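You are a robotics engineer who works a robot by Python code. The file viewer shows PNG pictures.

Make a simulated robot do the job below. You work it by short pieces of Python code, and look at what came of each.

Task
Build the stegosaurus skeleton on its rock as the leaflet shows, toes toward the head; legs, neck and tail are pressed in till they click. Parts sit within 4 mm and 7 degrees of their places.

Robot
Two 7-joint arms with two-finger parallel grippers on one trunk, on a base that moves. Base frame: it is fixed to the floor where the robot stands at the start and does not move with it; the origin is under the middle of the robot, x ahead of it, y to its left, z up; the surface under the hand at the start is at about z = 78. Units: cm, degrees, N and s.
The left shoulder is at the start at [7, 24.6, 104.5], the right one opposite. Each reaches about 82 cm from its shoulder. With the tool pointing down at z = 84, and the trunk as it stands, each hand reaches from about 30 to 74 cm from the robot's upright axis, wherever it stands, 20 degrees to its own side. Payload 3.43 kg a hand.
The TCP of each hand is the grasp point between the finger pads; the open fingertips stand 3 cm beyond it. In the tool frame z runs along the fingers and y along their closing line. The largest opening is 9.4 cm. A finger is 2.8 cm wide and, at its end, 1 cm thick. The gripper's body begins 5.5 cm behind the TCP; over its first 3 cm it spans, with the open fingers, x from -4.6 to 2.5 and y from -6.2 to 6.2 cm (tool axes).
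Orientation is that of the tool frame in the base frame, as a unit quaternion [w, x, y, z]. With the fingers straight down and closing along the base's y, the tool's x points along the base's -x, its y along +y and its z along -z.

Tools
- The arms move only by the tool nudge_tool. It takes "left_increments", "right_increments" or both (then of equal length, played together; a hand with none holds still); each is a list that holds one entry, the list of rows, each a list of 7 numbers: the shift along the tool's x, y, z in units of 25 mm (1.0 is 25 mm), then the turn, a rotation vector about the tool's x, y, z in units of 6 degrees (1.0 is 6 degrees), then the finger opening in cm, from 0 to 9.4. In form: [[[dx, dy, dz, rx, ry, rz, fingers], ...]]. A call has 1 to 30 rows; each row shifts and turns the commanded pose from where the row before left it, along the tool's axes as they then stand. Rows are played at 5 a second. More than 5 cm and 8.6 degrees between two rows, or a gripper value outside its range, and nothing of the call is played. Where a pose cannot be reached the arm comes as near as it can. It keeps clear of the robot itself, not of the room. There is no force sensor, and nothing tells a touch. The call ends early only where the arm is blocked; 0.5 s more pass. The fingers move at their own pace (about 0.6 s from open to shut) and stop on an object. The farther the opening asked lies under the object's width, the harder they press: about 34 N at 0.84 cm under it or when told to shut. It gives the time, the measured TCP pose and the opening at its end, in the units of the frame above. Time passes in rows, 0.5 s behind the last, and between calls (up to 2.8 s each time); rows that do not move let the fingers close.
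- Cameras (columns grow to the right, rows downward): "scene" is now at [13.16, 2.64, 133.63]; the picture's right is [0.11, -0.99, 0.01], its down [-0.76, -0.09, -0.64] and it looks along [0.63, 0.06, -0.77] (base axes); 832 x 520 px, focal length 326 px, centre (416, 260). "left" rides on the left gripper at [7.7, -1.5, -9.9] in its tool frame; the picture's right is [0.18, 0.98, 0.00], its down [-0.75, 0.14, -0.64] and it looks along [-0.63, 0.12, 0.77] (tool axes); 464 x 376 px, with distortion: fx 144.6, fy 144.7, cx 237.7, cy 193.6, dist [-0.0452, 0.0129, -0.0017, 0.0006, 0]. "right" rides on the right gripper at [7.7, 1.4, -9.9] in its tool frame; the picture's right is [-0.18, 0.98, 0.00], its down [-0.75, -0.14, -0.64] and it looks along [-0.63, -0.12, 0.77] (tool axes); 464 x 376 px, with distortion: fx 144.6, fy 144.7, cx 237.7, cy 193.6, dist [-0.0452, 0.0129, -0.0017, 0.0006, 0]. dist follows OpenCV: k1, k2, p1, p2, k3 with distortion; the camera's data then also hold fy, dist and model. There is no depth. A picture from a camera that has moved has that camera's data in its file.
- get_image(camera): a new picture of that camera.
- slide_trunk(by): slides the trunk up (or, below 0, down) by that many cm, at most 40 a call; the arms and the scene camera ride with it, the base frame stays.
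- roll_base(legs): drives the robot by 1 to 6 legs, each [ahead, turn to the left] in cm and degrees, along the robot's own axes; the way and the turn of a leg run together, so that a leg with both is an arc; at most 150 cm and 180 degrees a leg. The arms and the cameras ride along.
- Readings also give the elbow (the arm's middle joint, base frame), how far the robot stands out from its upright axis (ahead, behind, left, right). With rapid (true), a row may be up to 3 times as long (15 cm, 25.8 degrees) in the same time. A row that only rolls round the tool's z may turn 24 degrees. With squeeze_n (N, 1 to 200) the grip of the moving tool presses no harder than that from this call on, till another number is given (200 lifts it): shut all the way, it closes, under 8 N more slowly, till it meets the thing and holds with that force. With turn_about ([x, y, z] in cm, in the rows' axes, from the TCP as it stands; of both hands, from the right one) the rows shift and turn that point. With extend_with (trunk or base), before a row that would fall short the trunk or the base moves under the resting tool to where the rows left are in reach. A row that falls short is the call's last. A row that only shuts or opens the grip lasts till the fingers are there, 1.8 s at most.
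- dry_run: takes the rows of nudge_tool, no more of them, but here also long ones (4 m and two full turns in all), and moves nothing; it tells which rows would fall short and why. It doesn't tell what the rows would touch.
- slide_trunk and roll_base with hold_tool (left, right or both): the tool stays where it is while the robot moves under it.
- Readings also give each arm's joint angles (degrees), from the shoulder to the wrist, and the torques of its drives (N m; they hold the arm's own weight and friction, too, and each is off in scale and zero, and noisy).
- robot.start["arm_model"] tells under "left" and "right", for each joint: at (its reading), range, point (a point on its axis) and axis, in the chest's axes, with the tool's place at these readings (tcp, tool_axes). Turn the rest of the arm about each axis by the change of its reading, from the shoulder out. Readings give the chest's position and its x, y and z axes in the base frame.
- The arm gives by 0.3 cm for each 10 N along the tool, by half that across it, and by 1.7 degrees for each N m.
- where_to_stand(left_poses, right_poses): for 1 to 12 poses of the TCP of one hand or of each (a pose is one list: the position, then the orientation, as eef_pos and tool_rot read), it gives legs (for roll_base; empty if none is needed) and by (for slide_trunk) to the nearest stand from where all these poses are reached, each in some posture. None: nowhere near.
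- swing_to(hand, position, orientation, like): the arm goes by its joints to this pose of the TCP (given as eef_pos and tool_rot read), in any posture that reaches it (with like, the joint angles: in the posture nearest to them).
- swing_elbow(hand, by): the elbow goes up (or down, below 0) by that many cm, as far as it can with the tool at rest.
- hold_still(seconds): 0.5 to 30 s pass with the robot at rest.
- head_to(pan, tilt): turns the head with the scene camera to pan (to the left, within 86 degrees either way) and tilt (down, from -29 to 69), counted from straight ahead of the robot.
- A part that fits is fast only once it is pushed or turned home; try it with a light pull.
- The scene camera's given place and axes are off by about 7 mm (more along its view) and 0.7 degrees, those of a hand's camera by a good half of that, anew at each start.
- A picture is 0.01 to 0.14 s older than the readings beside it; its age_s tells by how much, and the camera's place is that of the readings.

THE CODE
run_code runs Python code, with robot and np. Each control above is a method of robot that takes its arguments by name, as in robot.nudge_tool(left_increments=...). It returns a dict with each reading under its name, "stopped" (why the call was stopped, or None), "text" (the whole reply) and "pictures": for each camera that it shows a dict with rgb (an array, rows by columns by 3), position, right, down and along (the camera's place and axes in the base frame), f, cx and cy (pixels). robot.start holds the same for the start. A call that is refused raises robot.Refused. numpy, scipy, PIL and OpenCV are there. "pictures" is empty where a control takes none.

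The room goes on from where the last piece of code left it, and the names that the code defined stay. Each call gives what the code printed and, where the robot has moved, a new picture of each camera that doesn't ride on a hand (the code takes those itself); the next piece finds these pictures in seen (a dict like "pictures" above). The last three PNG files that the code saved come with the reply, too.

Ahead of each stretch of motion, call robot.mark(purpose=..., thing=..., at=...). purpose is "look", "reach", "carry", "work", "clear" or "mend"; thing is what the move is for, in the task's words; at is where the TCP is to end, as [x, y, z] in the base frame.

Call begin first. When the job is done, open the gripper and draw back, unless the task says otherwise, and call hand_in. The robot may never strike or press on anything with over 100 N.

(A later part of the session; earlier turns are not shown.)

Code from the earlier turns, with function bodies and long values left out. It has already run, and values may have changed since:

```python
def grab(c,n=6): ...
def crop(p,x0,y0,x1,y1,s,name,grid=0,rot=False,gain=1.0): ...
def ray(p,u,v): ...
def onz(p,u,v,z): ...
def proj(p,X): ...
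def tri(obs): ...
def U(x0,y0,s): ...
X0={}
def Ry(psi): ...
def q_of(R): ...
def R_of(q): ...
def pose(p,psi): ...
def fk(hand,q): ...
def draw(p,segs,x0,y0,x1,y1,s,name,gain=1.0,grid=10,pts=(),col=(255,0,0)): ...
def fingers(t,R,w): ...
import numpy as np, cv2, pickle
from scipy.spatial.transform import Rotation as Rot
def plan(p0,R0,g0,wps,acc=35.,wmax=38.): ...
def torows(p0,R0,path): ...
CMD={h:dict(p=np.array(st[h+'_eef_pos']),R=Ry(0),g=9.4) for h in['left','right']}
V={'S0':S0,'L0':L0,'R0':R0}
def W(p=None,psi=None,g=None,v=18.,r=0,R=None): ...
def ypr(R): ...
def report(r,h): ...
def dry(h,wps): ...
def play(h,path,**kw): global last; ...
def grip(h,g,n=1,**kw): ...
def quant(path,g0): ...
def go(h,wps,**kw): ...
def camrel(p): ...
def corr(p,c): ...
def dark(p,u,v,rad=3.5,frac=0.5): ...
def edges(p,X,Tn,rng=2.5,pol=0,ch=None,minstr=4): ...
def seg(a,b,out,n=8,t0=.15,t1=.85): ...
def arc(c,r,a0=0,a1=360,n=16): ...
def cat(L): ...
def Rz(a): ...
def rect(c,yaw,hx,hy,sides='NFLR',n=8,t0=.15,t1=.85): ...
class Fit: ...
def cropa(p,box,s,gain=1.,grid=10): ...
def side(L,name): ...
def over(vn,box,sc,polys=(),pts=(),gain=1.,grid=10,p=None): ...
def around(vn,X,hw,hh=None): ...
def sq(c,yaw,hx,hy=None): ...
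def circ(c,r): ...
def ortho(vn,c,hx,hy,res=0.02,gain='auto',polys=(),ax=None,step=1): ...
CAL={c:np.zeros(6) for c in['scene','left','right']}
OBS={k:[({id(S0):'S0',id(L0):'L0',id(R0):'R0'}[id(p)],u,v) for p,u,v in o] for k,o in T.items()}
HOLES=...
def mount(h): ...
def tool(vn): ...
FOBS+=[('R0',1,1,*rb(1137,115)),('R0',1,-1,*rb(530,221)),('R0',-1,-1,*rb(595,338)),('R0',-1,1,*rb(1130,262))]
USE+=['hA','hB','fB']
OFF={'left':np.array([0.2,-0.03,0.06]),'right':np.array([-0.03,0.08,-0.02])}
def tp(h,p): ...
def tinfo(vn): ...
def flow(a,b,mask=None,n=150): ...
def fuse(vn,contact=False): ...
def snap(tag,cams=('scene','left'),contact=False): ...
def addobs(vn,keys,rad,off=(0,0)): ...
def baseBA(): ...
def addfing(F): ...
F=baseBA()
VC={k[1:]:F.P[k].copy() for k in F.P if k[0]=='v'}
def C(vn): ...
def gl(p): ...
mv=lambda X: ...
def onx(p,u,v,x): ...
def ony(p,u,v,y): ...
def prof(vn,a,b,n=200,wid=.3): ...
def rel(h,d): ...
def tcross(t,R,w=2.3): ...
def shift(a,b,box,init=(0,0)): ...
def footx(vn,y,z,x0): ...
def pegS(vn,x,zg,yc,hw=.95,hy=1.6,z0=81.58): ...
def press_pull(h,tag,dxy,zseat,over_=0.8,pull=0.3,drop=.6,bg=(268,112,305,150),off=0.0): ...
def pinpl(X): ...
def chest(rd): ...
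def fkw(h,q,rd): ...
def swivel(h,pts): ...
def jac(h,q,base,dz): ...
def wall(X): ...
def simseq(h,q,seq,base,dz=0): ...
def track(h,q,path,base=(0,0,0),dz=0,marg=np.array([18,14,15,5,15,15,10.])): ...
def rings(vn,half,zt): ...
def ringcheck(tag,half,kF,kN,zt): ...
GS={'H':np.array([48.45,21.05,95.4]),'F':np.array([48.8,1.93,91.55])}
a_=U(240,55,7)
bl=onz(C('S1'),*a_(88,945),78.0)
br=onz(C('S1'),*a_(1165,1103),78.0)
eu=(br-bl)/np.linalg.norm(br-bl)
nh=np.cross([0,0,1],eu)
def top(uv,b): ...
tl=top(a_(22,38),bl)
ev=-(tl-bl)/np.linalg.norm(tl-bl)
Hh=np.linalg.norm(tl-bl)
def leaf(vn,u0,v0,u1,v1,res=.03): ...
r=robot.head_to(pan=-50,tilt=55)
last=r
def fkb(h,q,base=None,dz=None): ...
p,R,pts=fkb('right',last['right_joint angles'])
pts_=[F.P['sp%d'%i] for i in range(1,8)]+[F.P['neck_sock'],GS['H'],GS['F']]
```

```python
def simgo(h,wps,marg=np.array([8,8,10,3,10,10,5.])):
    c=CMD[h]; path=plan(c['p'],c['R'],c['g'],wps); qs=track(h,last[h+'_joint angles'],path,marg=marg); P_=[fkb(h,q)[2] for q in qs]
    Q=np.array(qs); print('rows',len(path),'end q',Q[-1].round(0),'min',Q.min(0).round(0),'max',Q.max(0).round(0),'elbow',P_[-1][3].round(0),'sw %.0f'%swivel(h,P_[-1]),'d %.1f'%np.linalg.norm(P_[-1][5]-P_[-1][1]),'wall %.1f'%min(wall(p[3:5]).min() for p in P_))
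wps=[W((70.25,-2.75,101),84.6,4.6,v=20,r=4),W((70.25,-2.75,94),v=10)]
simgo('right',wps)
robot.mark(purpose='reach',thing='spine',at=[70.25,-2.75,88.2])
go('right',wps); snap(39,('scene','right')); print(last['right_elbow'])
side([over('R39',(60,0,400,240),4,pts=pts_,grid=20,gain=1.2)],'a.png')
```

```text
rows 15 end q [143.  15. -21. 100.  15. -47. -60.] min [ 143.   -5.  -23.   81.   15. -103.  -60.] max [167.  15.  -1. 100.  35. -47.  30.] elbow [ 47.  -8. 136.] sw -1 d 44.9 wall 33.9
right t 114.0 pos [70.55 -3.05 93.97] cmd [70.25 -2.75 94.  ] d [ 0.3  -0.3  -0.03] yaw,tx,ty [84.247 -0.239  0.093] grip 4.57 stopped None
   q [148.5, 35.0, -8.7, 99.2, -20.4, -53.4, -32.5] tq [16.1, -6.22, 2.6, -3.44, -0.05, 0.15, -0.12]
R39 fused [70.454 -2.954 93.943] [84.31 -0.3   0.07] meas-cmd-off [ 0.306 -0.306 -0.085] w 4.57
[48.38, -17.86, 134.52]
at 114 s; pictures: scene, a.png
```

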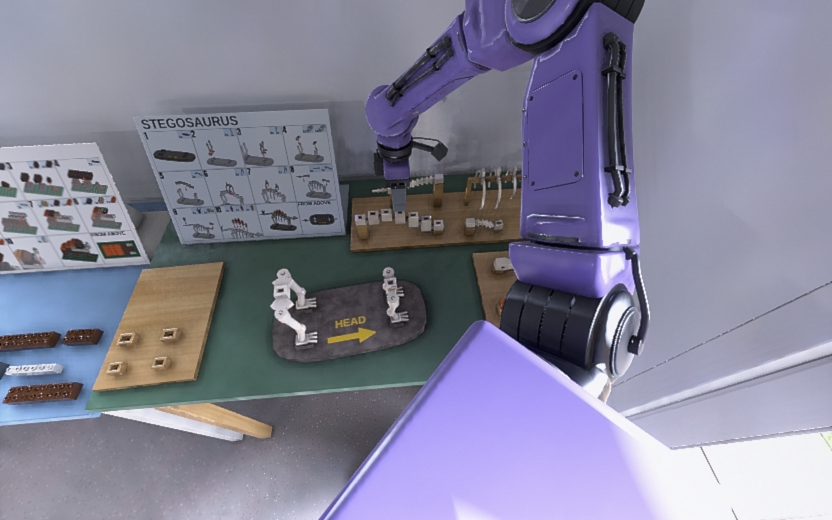

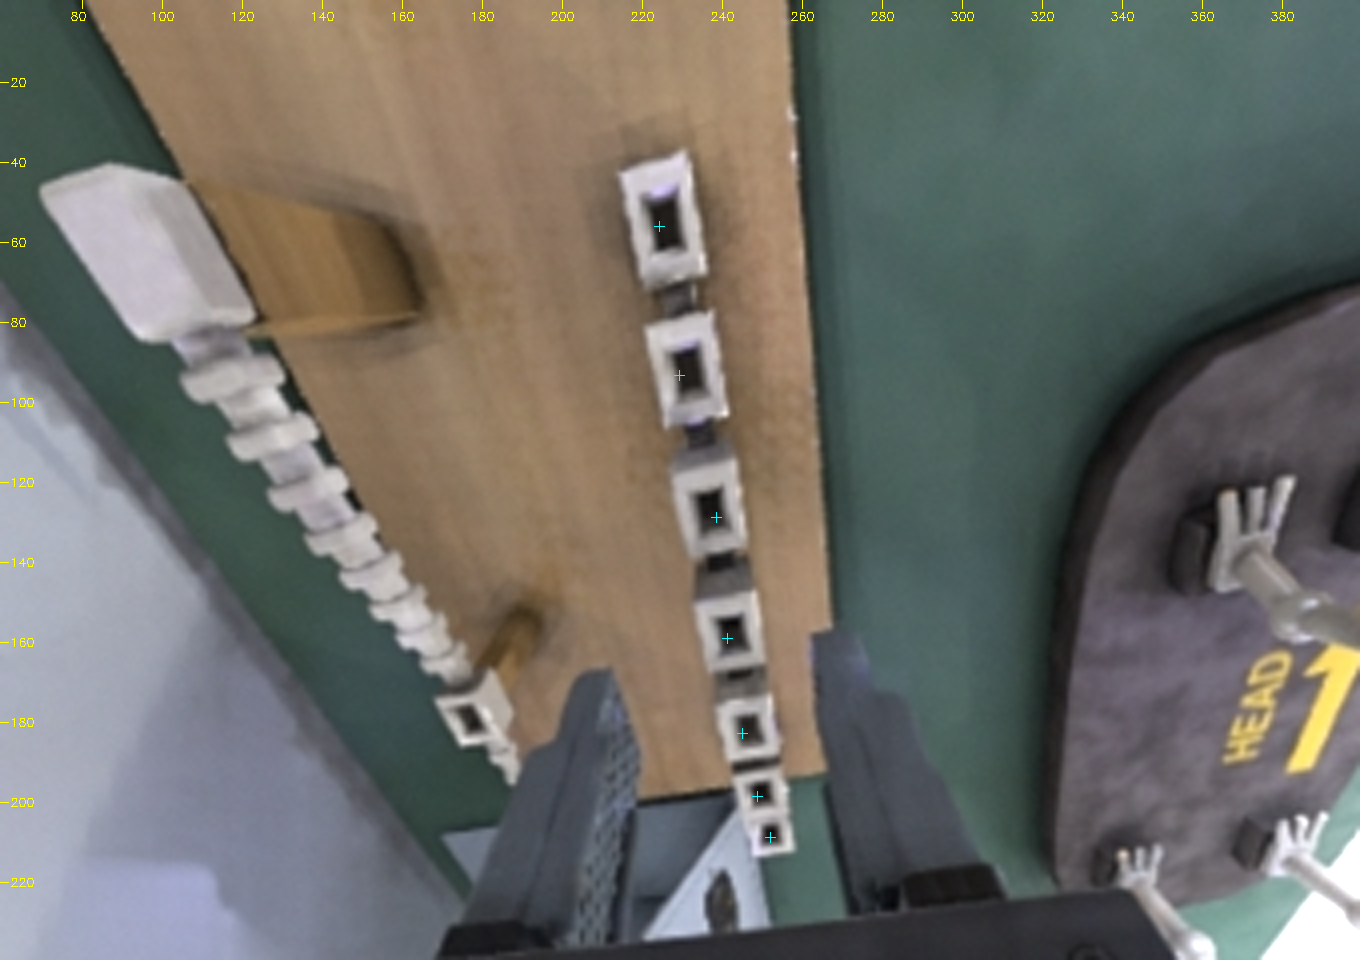

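```python
CMD['right']['p']=np.array([70.47,-2.97,93.95]); CMD['right']['R']=Rot.from_rotvec([-.28,0,0],degrees=True).as_matrix()@Ry(84.4)
V['R39']['cmd']['right']['p']=CMD['right']['p'].copy(); fuse('R39')
F.P['gH']=GS['H']-[0,0,.1]; F.P['gF']=GS['F']-[0,0,.1]; OBS['gH']=[];OBS['gF']=[]
F.P['tail_sock']=tri([(C('S38'),391.3,186.7),(C('R39'),177,179.5)])[0]; OBS['tail_sock']=[]; print(F.P['tail_sock'])
F.P['sp5']=(F.P['sp4']+F.P['sp6'])/2+[0,0,.25]
def addobs(vn,keys,rad,off=(0,0)):
    o=[]
    for k in keys:
        u,v=proj(C(vn),F.P[k])[0]+off; uv=dark(V[vn],u,v,rad); OBS[k]=[o for o in OBS[k] if o[0]!=vn]+[(vn,*uv)]; o.append((np.array(uv)-[u,v]).round(1).tolist())
    print(vn,o)
SP=['sp%d'%i for i in range(1,8)]
for vn in('S37','S38'): addobs(vn,SP+['neck_sock','tail_sock'],2.6); addobs(vn,['gH','gF'],4.5)
addobs('R38',SP,2.3); addobs('R38',['gH','gF'],3.5); addobs('L37',['gH','gF'],3.5)
addobs('R39',SP[:2],3,(1,0)); addobs('R39',SP[2:4],4.5,(1,0)); addobs('R39',SP[4:],9,(1.5,0)); addobs('R39',['tail_sock'],4.5)
addobs('R37',['neck_sock'],3); addobs('S37',['sh_l'][:0],3)
for k in['gH','gF','tail_sock']:
    if k not in USE: USE.append(k); HOLES.append(k)
OBS['sp5']=[o for o in OBS['sp5'] if o[0]!='L0']
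FOBS+=[('R39',1,1,262.2,157.8),('R39',1,-1,212.2,166.7)]
def ba():
    global F
    F=baseBA(); addfing(F); F.ext.append(lambda P:np.r_[P['gH'][:2]-(P['sHF']+P['sHN'])[:2]/2,P['gF'][:2]-(P['sFF']+P['sFN'])[:2]/2]/.05)
    F.solve(); CAL.update({k:F.P[k].copy() for k in CAL}); VC.update({k[1:]:F.P[k].copy() for k in F.P if k[0]=='v'})
ba(); F.show(['scene','left','right','fing','gH','gF','neck_sock','tail_sock','vS38','vR38','vR39']+SP,thr=.7)
```

```text
[79.608 -2.17  86.878]
S37 [[-0.3, -0.1], [-0.1, 0.2], [0.6, 0.2], [0.5, -0.1], [0.1, 0.1], [-0.1, -0.2], [0.4, -0.2], [0.3, 0.1], [-0.6, -0.3]]
S37 [[0.4, 0.1], [0.3, -0.3]]
S38 [[0.2, -0.3], [-0.1, -0.6], [0.8, -0.3], [0.8, -0.3], [0.2, -0.1], [0.3, -0.3], [0.2, -0.4], [0.4, -0.4], [-0.4, -0.2]]
S38 [[0.5, -0.6], [0.2, -0.9]]
R38 [[0.6, -0.8], [0.3, -1.1], [0.3, -1.2], [0.3, -1.1], [0.5, -1.1], [0.2, -1.3], [0.7, -0.6]]
R38 [[0.1, -0.1], [0.4, 0.3]]
L37 [[-0.2, -0.4], [1.2, 0.0]]
R39 [[-1.3, -1.1], [-0.6, -1.0]]
R39 [[0.2, -1.2], [-0.4, -1.9]]
R39 [[-0.5, -1.5], [0.3, -1.1], [-0.8, -1.2]]
R39 [[0.5, -0.8]]
R37 [[-0.8, -0.3]]
S37 []
scene [ 0.301 -0.241 -0.672 -0.571 -0.26   0.487] +- [0.11 0.15 0.11 0.12 0.09 0.06]
left [ 0.619 -0.162  0.455  0.016 -0.045 -0.329] +- [0.04 0.06 0.1  0.14 0.09 0.09]
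right [-0.099 -0.412  0.536 -0.223 -0.236  0.114] +- [0.04 0.05 0.1  0.13 0.11 0.09]
fing [1.338 0.072 2.984] +- [0.03 0.03 0.05]
gH [48.456 21.032 95.146] +- [0.04 0.04 0.11]
gF [48.825  1.856 91.424] +- [0.05 0.05 0.11]
neck_sock [ 66.823 -27.655  82.084] +- [0.1  0.08 0.13]
tail_sock [79.672 -2.144 86.756] +- [0.1  0.07 0.14]
vS38 [-0.006  0.019 -0.008 -0.026 -0.025 -0.035] +- [0.04 0.04 0.05 0.04 0.04 0.06]
vR38 [-0.002  0.029 -0.019 -0.032 -0.005 -0.018] +- [0.04 0.05 0.05 0.07 0.07 0.07]
vR39 [ 0.007  0.009 -0.002  0.002  0.015 -0.022] +- [0.04 0.04 0.04 0.07 0.08 0.08]
sp1 [71.01   6.603 86.435] +- [0.06 0.05 0.11]
sp2 [70.737  3.423 87.372] +- [0.06 0.05 0.11]
sp3 [70.423  0.255 87.788] +- [0.06 0.05 0.11]
sp4 [70.118 -2.914 87.266] +- [0.05 0.05 0.11]
sp5 [69.834 -6.071 86.066] +- [0.06 0.06 0.11]
sp6 [69.5   -9.261 84.508] +- [0.06 0.06 0.12]
sp7 [ 69.208 -12.443  82.611] +- [0.06 0.06 0.12]
cost 52.6
  pt R0 btray_fr [-0.13  0.91]
  pt S0 ltray_bl [ 0.77 -0.11]
  pt L1 ltray_bl [-0.32 -0.8 ]
  pt fL0  [-0.35  1.4 ]
  pt fL0  [-0.07 -1.5 ]
  pt fL1  [ 0.7 -0.2]
  pt fL1  [ 0.72 -0.72]
  pt fR0  [ 1.02 -0.61]
at 114 s; pictures: none, as the robot has not moved
```

```python
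c4=(F.P['sp1']+F.P['sp7'])/2; print(c4)
go('right',[W((c4[0],c4[1],91.5),84.6,4.0,v=7,r=1.2),W((c4[0],c4[1],88.3),v=5)])
snap(40,('scene','right')); t,R=tool('R40')
ZT=0.13
pl=[sq(F.P[k]+[0,0,ZT],-5.4,.8,1.1) for k in SP]+[gl(x) for x in tcross(t+R[:,2]*(t[2]-87.4),R,2.)]
side([over('R40',(190,20,300,235),4.5,pl,gain=1.2),over('S40',(345,185,455,245),8,pl,gain=1.4)],'a.png')
```

```text
[70.109 -2.92  84.523]
right t 115.5 pos [70.07 -3.05 88.16] cmd [70.109 -2.92  88.3  ] d [-0.039 -0.13  -0.14 ] yaw,tx,ty [84.894  0.162 -0.007] grip 3.97 stopped None
   q [139.9, 36.1, -7.1, 98.5, -24.0, -44.6, -34.5] tq [15.88, -5.42, 2.46, -3.02, -0.04, 0.16, -0.13]
R40 fused [70.069 -2.983 88.22 ] [84.86  0.09  0.04] meas-cmd-off [-0.06  -0.095 -0.121] w 3.97
at 116 s; pictures: scene, a.png
```

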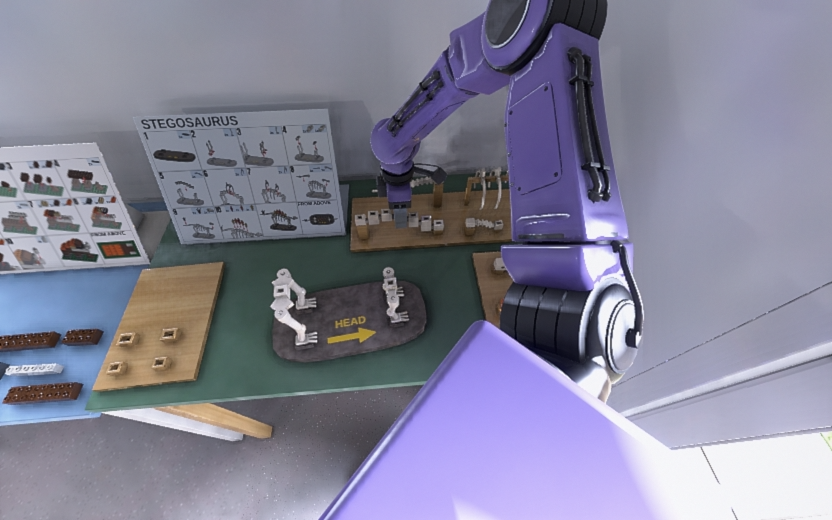

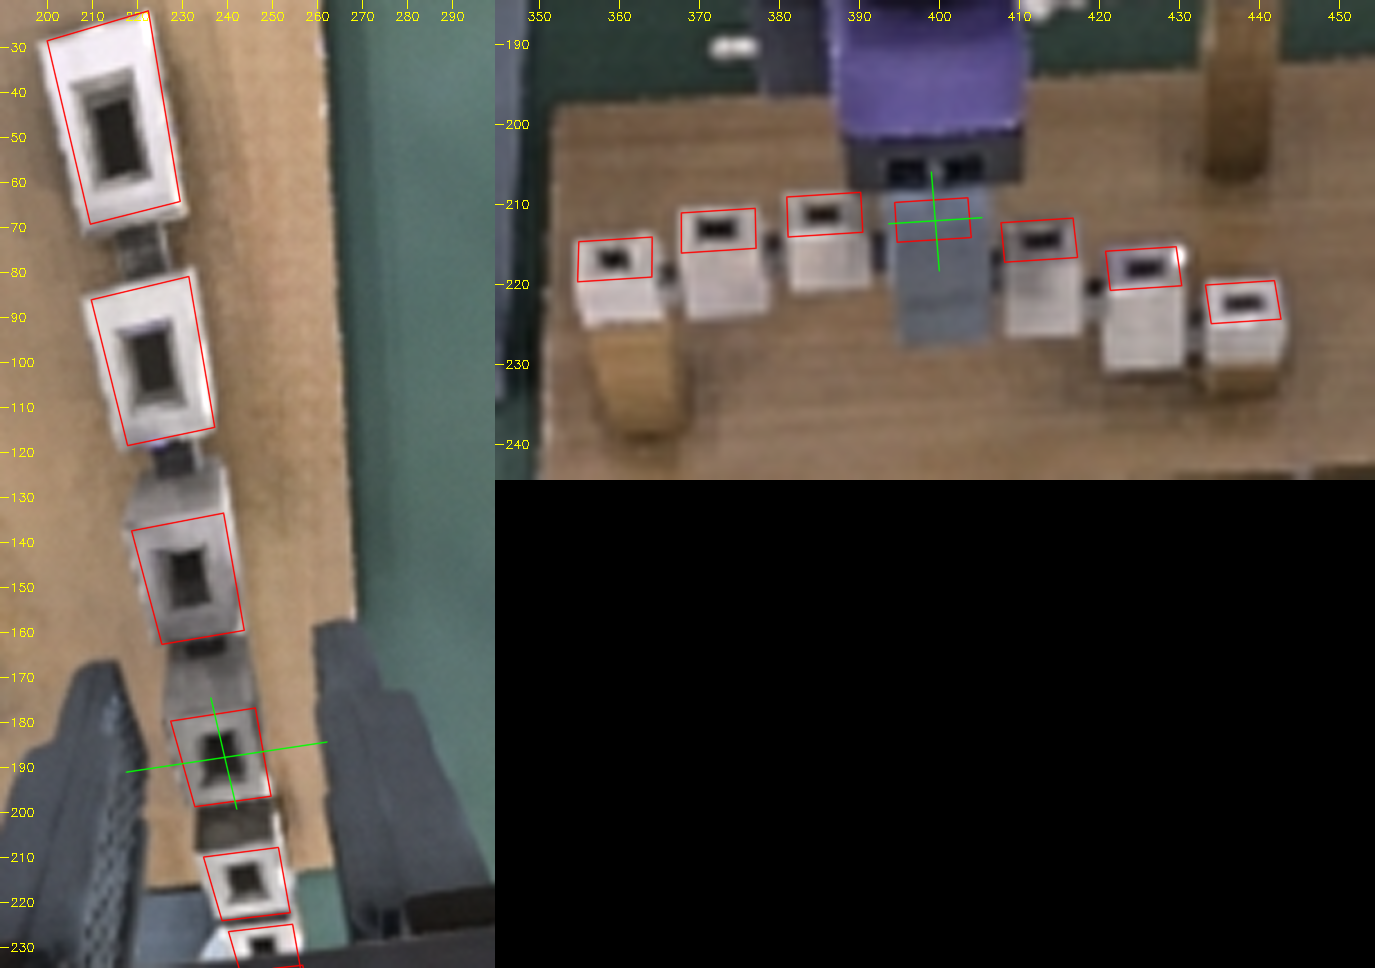

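```python
grip('right',0.0); snap(41,('scene','right'))
def spc(P,i,k='pose'):
    x,y,z,yaw,pit=P[k]; s_=(4-i)*P['dim'][0]; hgt=P['h'][i-1]
    return np.array([x,y,z])+Rz(yaw)@np.array([0,s_-hgt*np.radians(pit),hgt+s_*np.radians(pit)])
G=Fit(); G.par('pose',[c4[0],c4[1],87.4,-5.4,0],[.3,.3,.3,2,.01]); G.par('dim',[3.19,.88,1.14],[.05,.1,.1]); hs=np.array([F.P[k][2] for k in SP])-F.P['sp4'][2]; G.par('h',hs,[.2,.2,.2,.001,.2,.2,.2])
for vn in('R39','R40','S37','S38'): G.par('v'+vn,VC.get(vn,np.zeros(6)),[.05]*3+[.07]*3)
for i in range(1,8):
    for vn in('R39','R40'):
        if vn=='R40' and i<3: continue
        G.ed(vn,lambda P,i=i:rect(spc(P,i),P['pose'][3],P['dim'][1],P['dim'][2],'NL' if i>1 else 'N',4,.25,.75),pol=-1,rng=2,name='b%d'%i)
        G.ed(vn,lambda P,i=i:rect(spc(P,i),P['pose'][3],P['dim'][1],P['dim'][2],'F',4,.25,.75),pol=-1,rng=2,name='bF%d'%i,sig=1.)
        u=proj(C(vn),spc(G.P,i)-[0,0,.13])[0]; G.pt(vn,lambda P,i=i:spc(P,i)-[0,0,.13],*dark(V[vn],*u,[3,3.2,4,5,7,9,10][i-1]*(1.25 if vn=='R40' else 1)),.5)
    for vn in('S37','S38'):
        G.ed(vn,lambda P,i=i:rect(spc(P,i),P['pose'][3],P['dim'][1]+.04,P['dim'][2],'F',3,.25,.75),pol=-1,rng=1.5,name='s%d'%i)
        G.pt(vn,lambda P,i=i:spc(P,i)-[0,0,.1],*[o[1:] for o in OBS['sp%d'%i] if o[0]==vn][0],.3)
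G.solve((1,.7)); G.show(thr=1.0); SPM={k:G.P[k].copy() for k in('pose','dim','h')}
def fitspine(vn,pose0,blocks=range(3,8),sig=[.3,.3,.1,2,1.5]):
    G=Fit(); G.par('pose',pose0,sig); G.par('dim',SPM['dim'],.002); G.par('h',SPM['h'],.002)
    for i in blocks:
        G.ed(vn,lambda P,i=i:rect(spc(P,i),P['pose'][3],P['dim'][1],P['dim'][2],'NLF' if i>4 else 'L',4,.25,.75),pol=-1,rng=2,name='b%d'%i)
        u=proj(C(vn),spc(G.P,i)-[0,0,.13])[0]; G.pt(vn,lambda P,i=i:spc(P,i)-[0,0,.13],*dark(V[vn],*u,[3,3.2,4,5,7,9,10][i-1]*1.25),.5)
    G.solve((1,.7)); G.show(['pose'],thr=1.0); return G
G1=fitspine('R41',SPM['pose']); t,R=tool('R41'); print(t,ypr(R),R.T@(G1.P['pose'][:3]-t))
side([G1.view('R41',(190,10,290,235),4.5,gain=1.2)],'a.png')
```

```text
right t 116.1 pos [70.1  -3.01 88.21] cmd [70.109 -2.92  88.3  ] d [-0.009 -0.09  -0.09 ] yaw,tx,ty [84.81   0.007  0.162] grip 1.77 stopped None
   q [139.9, 36.1, -7.0, 98.3, -23.9, -44.9, -34.5] tq [15.9, -6.47, 2.7, -2.98, 0.03, 0.15, -0.1]
R41 fused [70.096 -2.984 88.241] [84.76 -0.04  0.15] meas-cmd-off [-0.019 -0.096 -0.089] w 1.77
pose [70.147 -2.885 87.306 -5.417  0.   ] +- [0.04 0.04 0.06 0.09 0.01]
dim [3.192 0.914 1.167] +- [0.01 0.01 0.02]
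h [-0.841  0.105  0.494  0.    -1.213 -2.791 -4.674] +- [0.05 0.05 0.03 0.   0.04 0.05 0.06]
vR39 [ 0.004  0.004  0.007  0.013  0.016 -0.041] +- [0.04 0.04 0.04 0.06 0.07 0.06]
vR40 [ 0.001 -0.002 -0.021  0.007  0.002  0.014] +- [0.04 0.04 0.04 0.07 0.07 0.06]
vS37 [-0.014 -0.008  0.014 -0.003 -0.033  0.013] +- [0.05 0.04 0.05 0.04 0.05 0.07]
vS38 [-0.013  0.02  -0.008 -0.026 -0.042 -0.044] +- [0.05 0.05 0.05 0.04 0.04 0.07]
cost 37.2
  ed R40 bF4 4 / 4 mean 0.32 rms 0.89
  ed R40 bF5 4 / 4 mean -0.61 rms 0.85
pose [70.03  -2.849 87.36  -5.241 -0.196] +- [0.02 0.02 0.03 0.15 0.29]
cost 8.9
[70.096 -2.984 88.241] [84.762 -0.044  0.151] [-0.129  0.076  0.881]
at 116 s; pictures: scene, a.png
```

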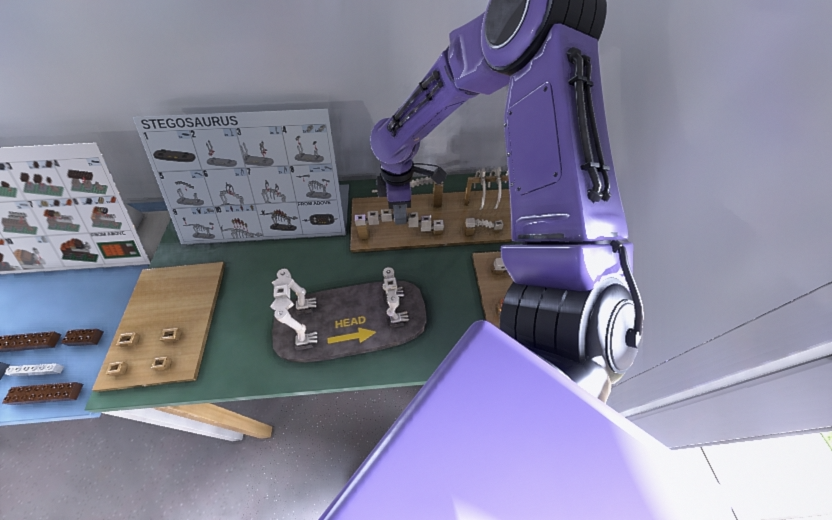

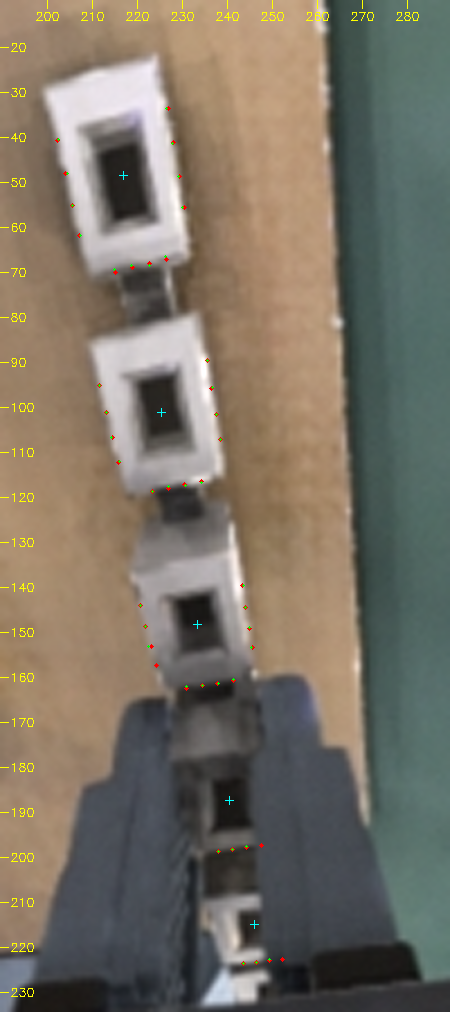

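```python
OFF['right']=np.array([-.03,-.08,-.08])
T_=(48.72,11.32)
wps=[W(rel('right',(0,0,2.5)),v=6),W(tp('right',(69.5,-2.5,103.5)),v=16,r=8),W(tp('right',(*T_,104)),90.9,v=16,r=2.2),W(tp('right',(*T_,101.3)),v=5)]
simgo('right',wps)
robot.mark(purpose='carry',thing='spine onto the girdles',at=[48.72,11.32,99.1])
go('right',wps); snap(42,('scene','right')); print(last['right_elbow'])
t,R=tool('R42'); c=t+R@np.array([-.129,.076,.881])
G2=fitspine('R42',[*c,ypr(R)[0]-90,0])
gH,gF=F.P['gH'],F.P['gF']
pl=[gl(sq(g+[0,0,.1],1.1,1.,1.2)) for g in(gH,gF)]+[sq(spc(G2.P,i),G2.P['pose'][3],.9,1.16) for i in range(1,8)]+[sq(spc(G2.P,i)-[0,0,2],G2.P['pose'][3],.9,1.16) for i in (1,7)]
side([over('R42',(170,0,300,235),4,pl,gain=1.2),over('S42',(255,240,425,340),7,pl,gain=1.3)],'a.png')
```

```text
rows 17 end q [169.  -4.   8. 127.  16. -48. -33.] min [141. -15. -10.  99. -23. -63. -48.] max [172.  36.   8. 127.  35. -46. -29.] elbow [ 32.  -6. 144.] sw -3 d 33.6 wall 25.6
right t 119.9 pos [ 48.48  11.33 101.38] cmd [ 48.75  11.4  101.38] d [-0.27 -0.07  0.  ] yaw,tx,ty [91.053 -0.16  -0.163] grip 1.76 stopped None
   q [165.5, 11.4, 14.0, 127.2, -8.6, -49.6, -10.7] tq [12.88, 0.85, 1.04, -4.04, -0.03, 0.12, -0.14]
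R42 fused [ 48.544  11.293 101.328] [91.04 -0.15 -0.17] meas-cmd-off [-0.265 -0.04   0.042] w 1.76
[37.33, -12.16, 142.9]
pose [ 48.486  11.406 100.454   0.978  -0.276] +- [0.02 0.02 0.03 0.16 0.29]
cost 11.7
  pt R42  [-0.36 -1.36]
at 120 s; pictures: scene, a.png
```

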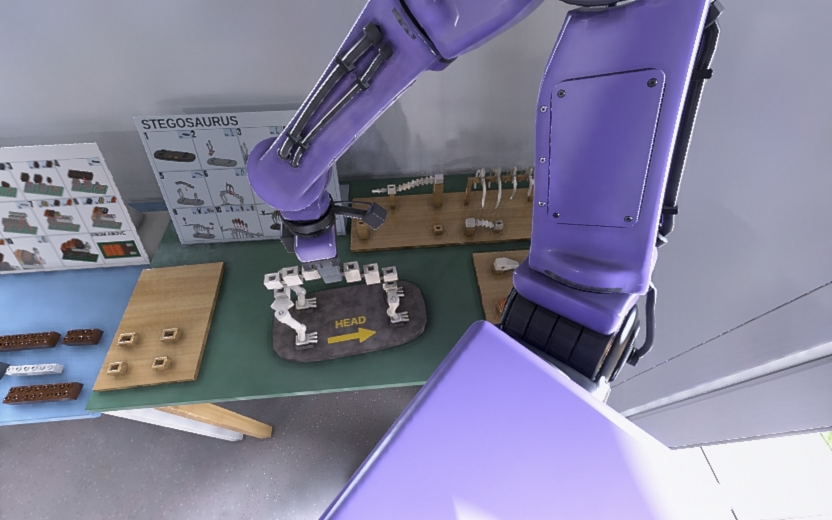

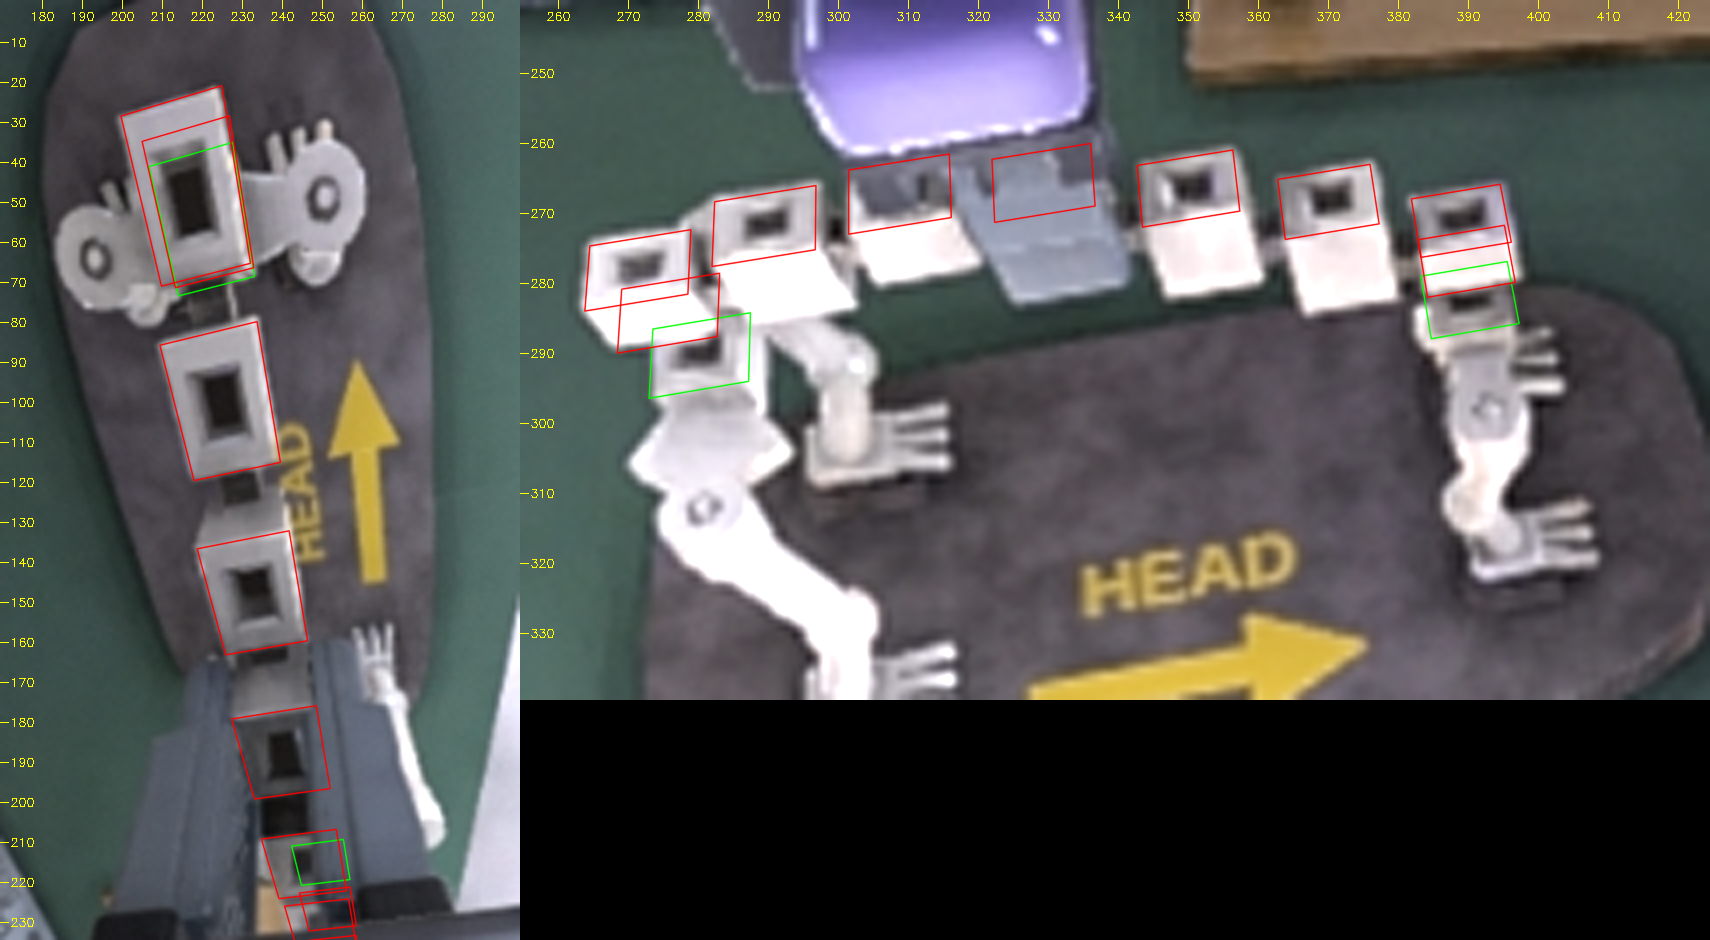

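```python
def ringc(P,sg,k='gF',half=3): return P[k]+Rz(P['gy'][0])@np.array([sg*half,0,-.6])
G=Fit(); G.par('pose',G2.P['pose'],[.3,.3,.2,2,1]); G.par('dim',SPM['dim'],.002); G.par('h',SPM['h'],.002)
G.par('gF',gF,[.03,.03,.05]); G.par('gH',gH,[.03,.03,.05]); G.par('gy',[1.1],1.); G.par('gyH',[1.0],1.); G.par('rr',[1.05],.05)
G.par('vR42',np.zeros(6),[.08]*3+[.1]*3); G.par('vS42',VC['S38'],[.04]*3+[.05]*3)
for i in range(3,8):
    G.ed('R42',lambda P,i=i:rect(spc(P,i),P['pose'][3],P['dim'][1],P['dim'][2],'NLF' if i>4 else 'L',4,.25,.75),pol=-1,rng=2,name='b%d'%i)
    u=proj(C('R42'),spc(G.P,i)-[0,0,.13])[0]; G.pt('R42',lambda P,i=i:spc(P,i)-[0,0,.13],*dark(V['R42'],*u,[3,3.2,4,5,7,9,10][i-1]*1.25),.7)
for i in(1,2,5,6,7):
    u=proj(G.cam('S42'),spc(G.P,i)-[0,0,.1])[0]; G.pt('S42',lambda P,i=i:spc(P,i)-[0,0,.1],*dark(V['S42'],*u,4.5),.3)
G.ed('R42',lambda P:arc(ringc(P,1),P['rr'][0],-100,60,8),pol=-1,name='ringF'); G.ed('R42',lambda P:arc(ringc(P,-1),P['rr'][0],130,220,6),pol=-1,name='ringN')
for sg in(1,-1): G.ed('R42',lambda P,sg=sg:arc(ringc(P,sg),.42,0,360,10),pol=1,name='hole',rng=1.2)
G.ed('S42',lambda P:arc(ringc(P,-1),.42,0,360,8),pol=1,name='holeS',rng=1.)
G.ed('S42',lambda P:arc(P['gH']+Rz(P['gyH'][0])@np.array([-4,0,-.6]),.42,0,360,8),pol=1,name='holeSH',rng=1.)
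G.solve((1,.7)); G.show(['pose','gF','gH','gy','gyH','vR42','vS42'],thr=.8)
print('hind',spc(G.P,1)-G.P['gH'],'front',spc(G.P,7)-G.P['gF'])
side([G.view('R42',(175,10,270,125),6,gain=1.1),G.view('S42',(260,255,410,320),6,gain=1.2)],'a.png')
```

```text
pose [ 48.48   11.354 100.524   0.976  -0.295] +- [0.03 0.03 0.05 0.16 0.25]
gF [48.822  1.863 91.398] +- [0.03 0.03 0.04]
gH [48.456 21.034 95.149] +- [0.03 0.03 0.05]
gy [1.008] +- [0.22]
gyH [0.804] +- [0.68]
vR42 [-0.005  0.009 -0.089  0.021  0.008  0.01 ] +- [0.04 0.04 0.04 0.09 0.1  0.09]
vS42 [-0.005  0.017  0.001 -0.02  -0.02  -0.037] +- [0.03 0.03 0.04 0.04 0.04 0.05]
cost 15.3
  pt R42  [-0.35 -1.35]
hind [-0.139 -0.111  4.486] front [-0.178 -0.106  4.502]
at 120 s; pictures: a.png
```

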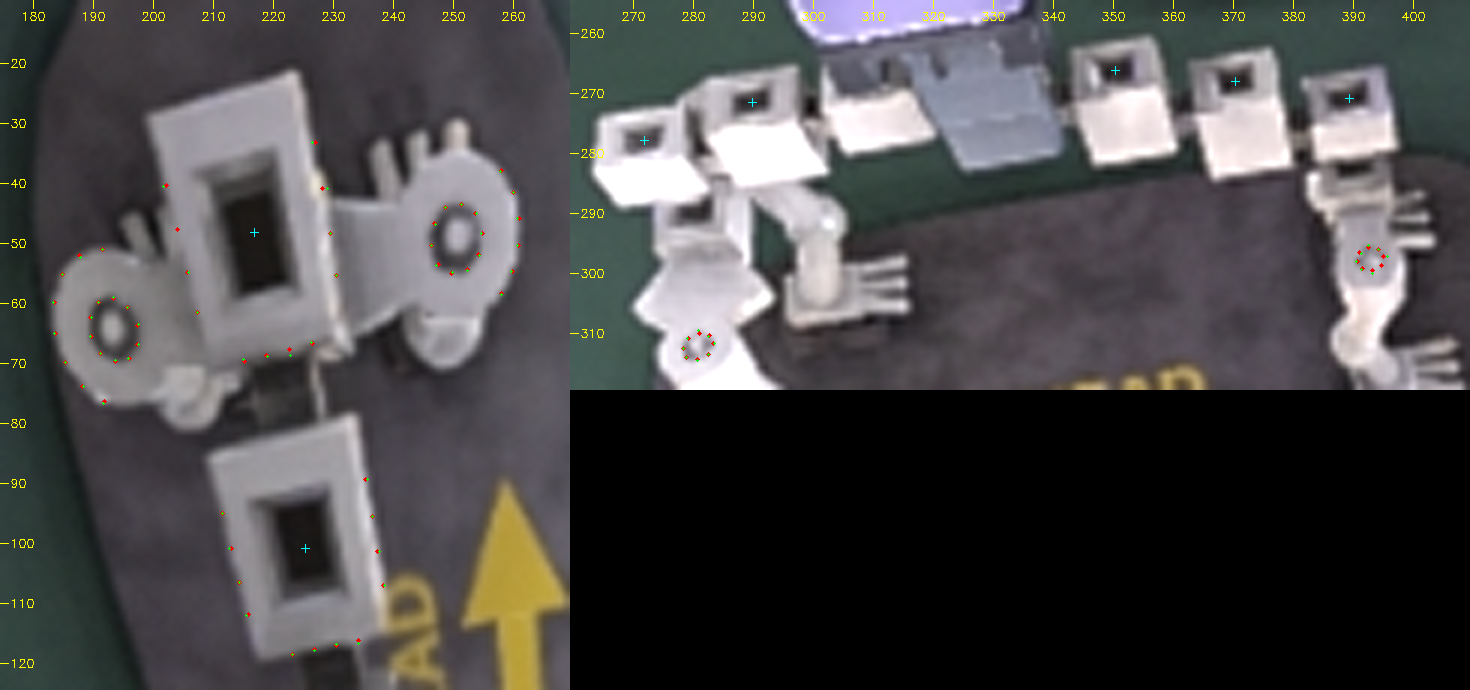

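```python
p0=rel('right',(.16,.11,0))
go('right',[W(p0+[0,0,-.6],91.0,v=2,r=.3),W(p0+[0,0,-2.45],v=1.6)])
snap(43,('scene','right'),contact=True)
print('spine in hand',shift('R42','R43',(205,75,245,125)))
pl=[gl(sq(g+[0,0,.13],1.1,1.,1.2)) for g in(gH,gF)]
VC['S43']=VC['S38']
side([over('R43',(170,0,300,135),5,gain=1.2),over('S43',(255,250,425,330),7,pl,gain=1.3)],'a.png')
```

```text
right t 121.7 pos [48.69 11.28 99.11] cmd [48.91 11.51 98.93] d [-0.22 -0.23  0.18] yaw,tx,ty [91.053 -0.08  -0.082] grip 1.76 stopped None
   q [161.9, 10.4, 13.4, 127.2, -10.8, -45.1, -11.6] tq [11.36, 0.12, 0.64, -3.08, -0.08, 0.04, -0.07]
R43 fused [48.647 11.345 99.115] [91.03 -0.08 -0.09] meas-cmd-off [-0.233 -0.085  0.265] w 1.76
spine in hand (array([-0.03, -0.05], dtype=float32), 0.973)
at 122 s; pictures: scene, a.png
```

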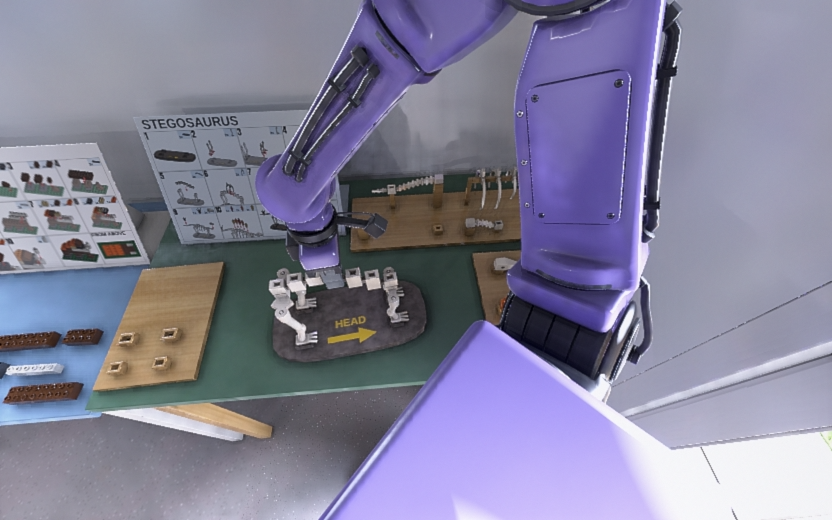

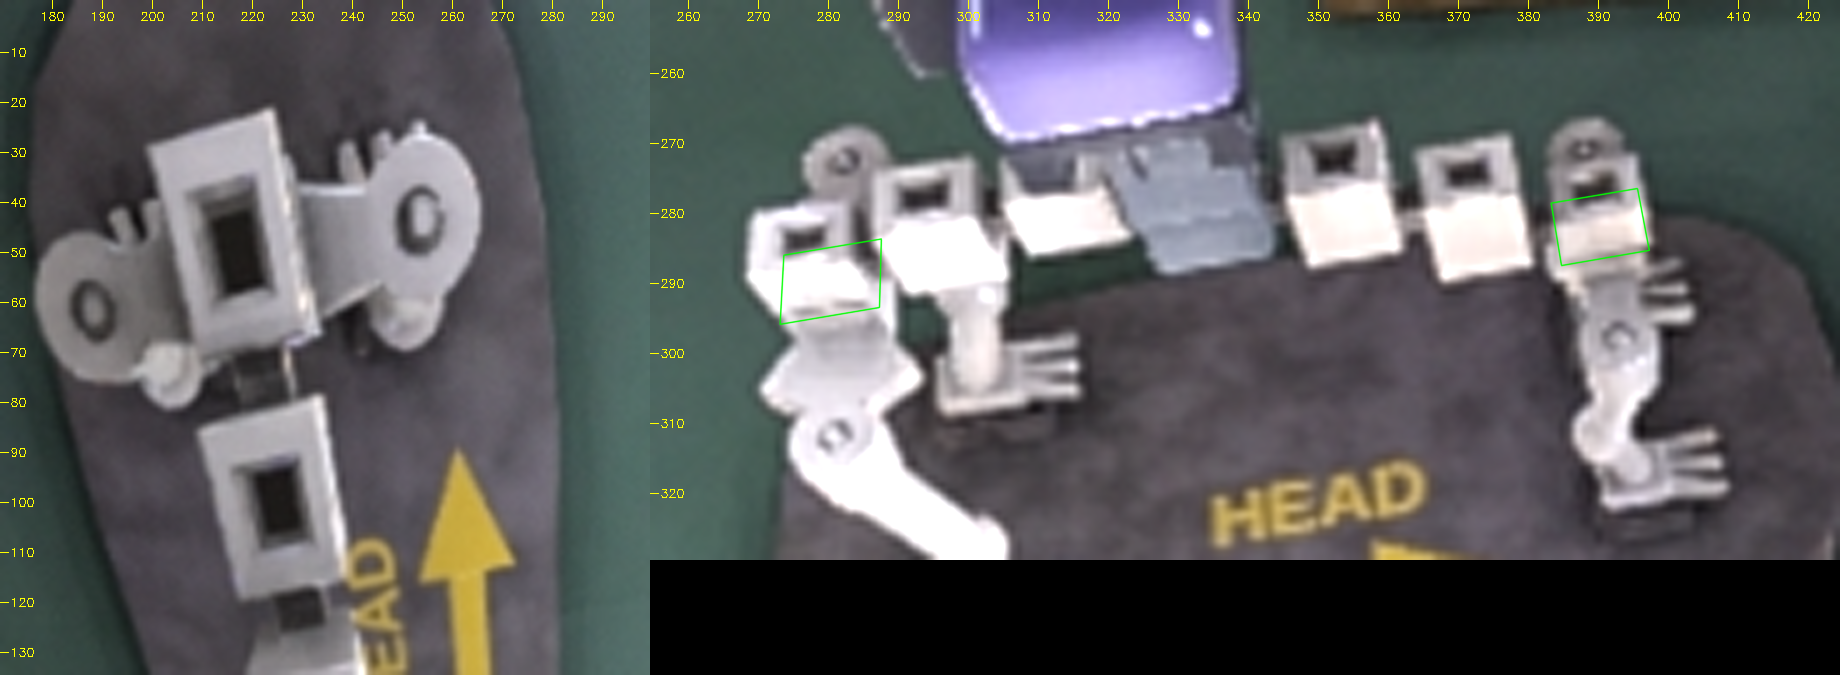

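```python
snap(43,('left',))
ex=Rz(-5.4)[:,0]; ey=Rz(-5.4)[:,1]; dn=np.array([0,0,-1.])
L=[]
for vn,k in[('L0','rib1'),('R38','rib1'),('S37','rib1'),('S37','rib4'),('R37','rib4')]:
    c=X0[k].copy(); c[2]=87; L.append(ortho(vn,c,6.5,5,.028,ax=(ex,dn)))
side(L,'a.png')
side([over('R37',(205,150,285,225),9,gain='auto'),over('S37',(535,175,655,245),9,gain='auto')],'b.png')
```

```text
L43 fused [ 16.87   51.551 117.839] [-138.86    0.31   -0.05] meas-cmd-off [0.093 0.096 0.042] w 4.63
at 122 s; pictures: a.png, b.png
```

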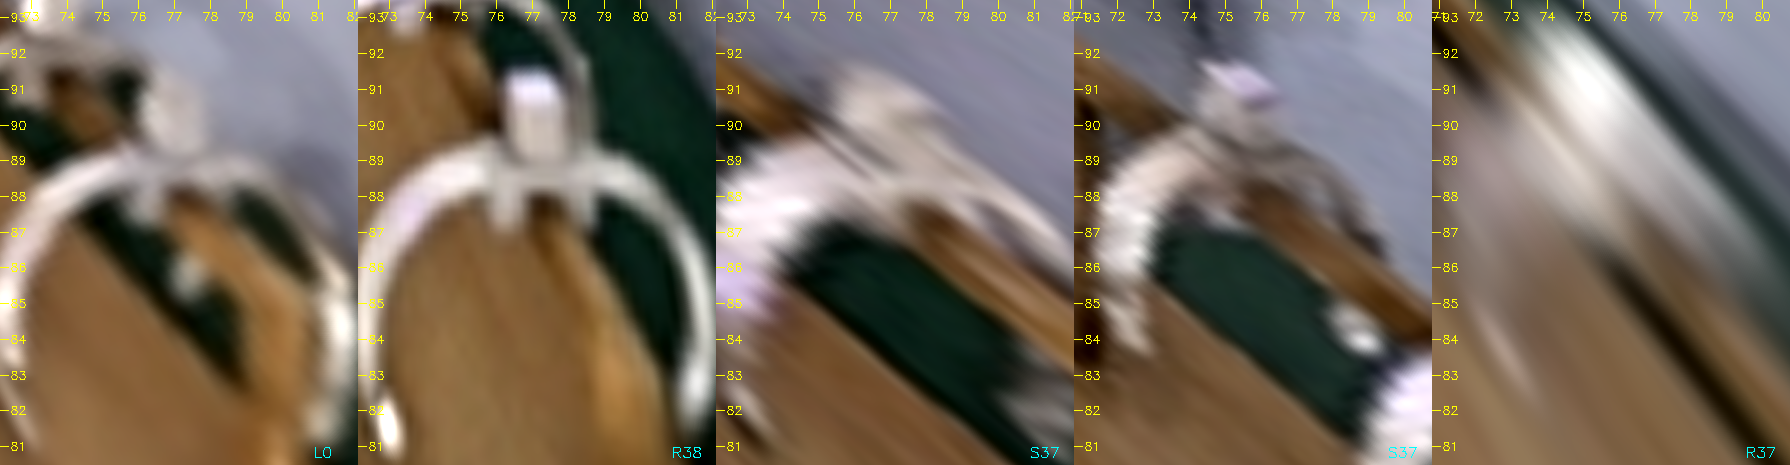

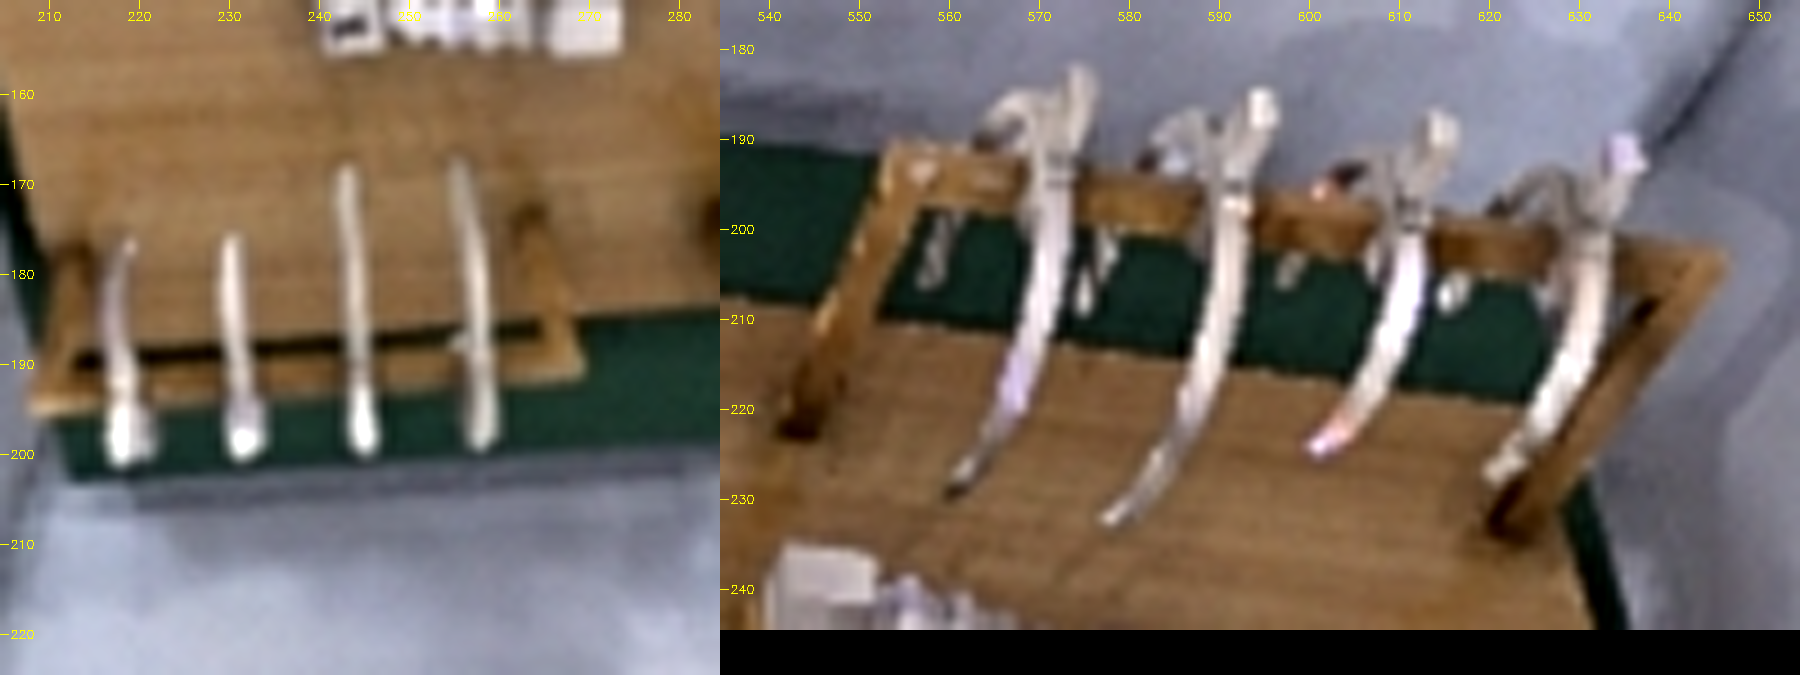

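```python
Pp={'pose':SPM['pose'],'dim':SPM['dim'],'h':SPM['h']}
ex=Rz(-5.417)[:,0]; ey=Rz(-5.417)[:,1]
c=SPM['pose'][:3]-[0,0,2.5]
pl=[[spc(Pp,i)+ey*a for a in(-1.16,1.16)] for i in range(1,8)]
a=ortho('S37',c-ex*.0,4.5,11.5,.0135,ax=(-ey,dn),polys=pl)
Pq={'pose':G.P['pose'],'dim':SPM['dim'],'h':SPM['h']}; VC['S42']=G.P['vS42']; VC['R42']=G.P['vR42']
side([a],'a.png')
side([over('R39',(205,30,265,215),5,gain=1.3),over('R40',(195,50,265,235),5,gain=1.3),over('R38',(140,72,225,140),11,gain='auto')],'b.png')
print([spc(Pp,i)[2].round(2) for i in range(1,8)])
```

```text
[np.float64(86.47), np.float64(87.41), np.float64(87.8), np.float64(87.31), np.float64(86.09), np.float64(84.51), np.float64(82.63)]
at 122 s; pictures: a.png, b.png
```

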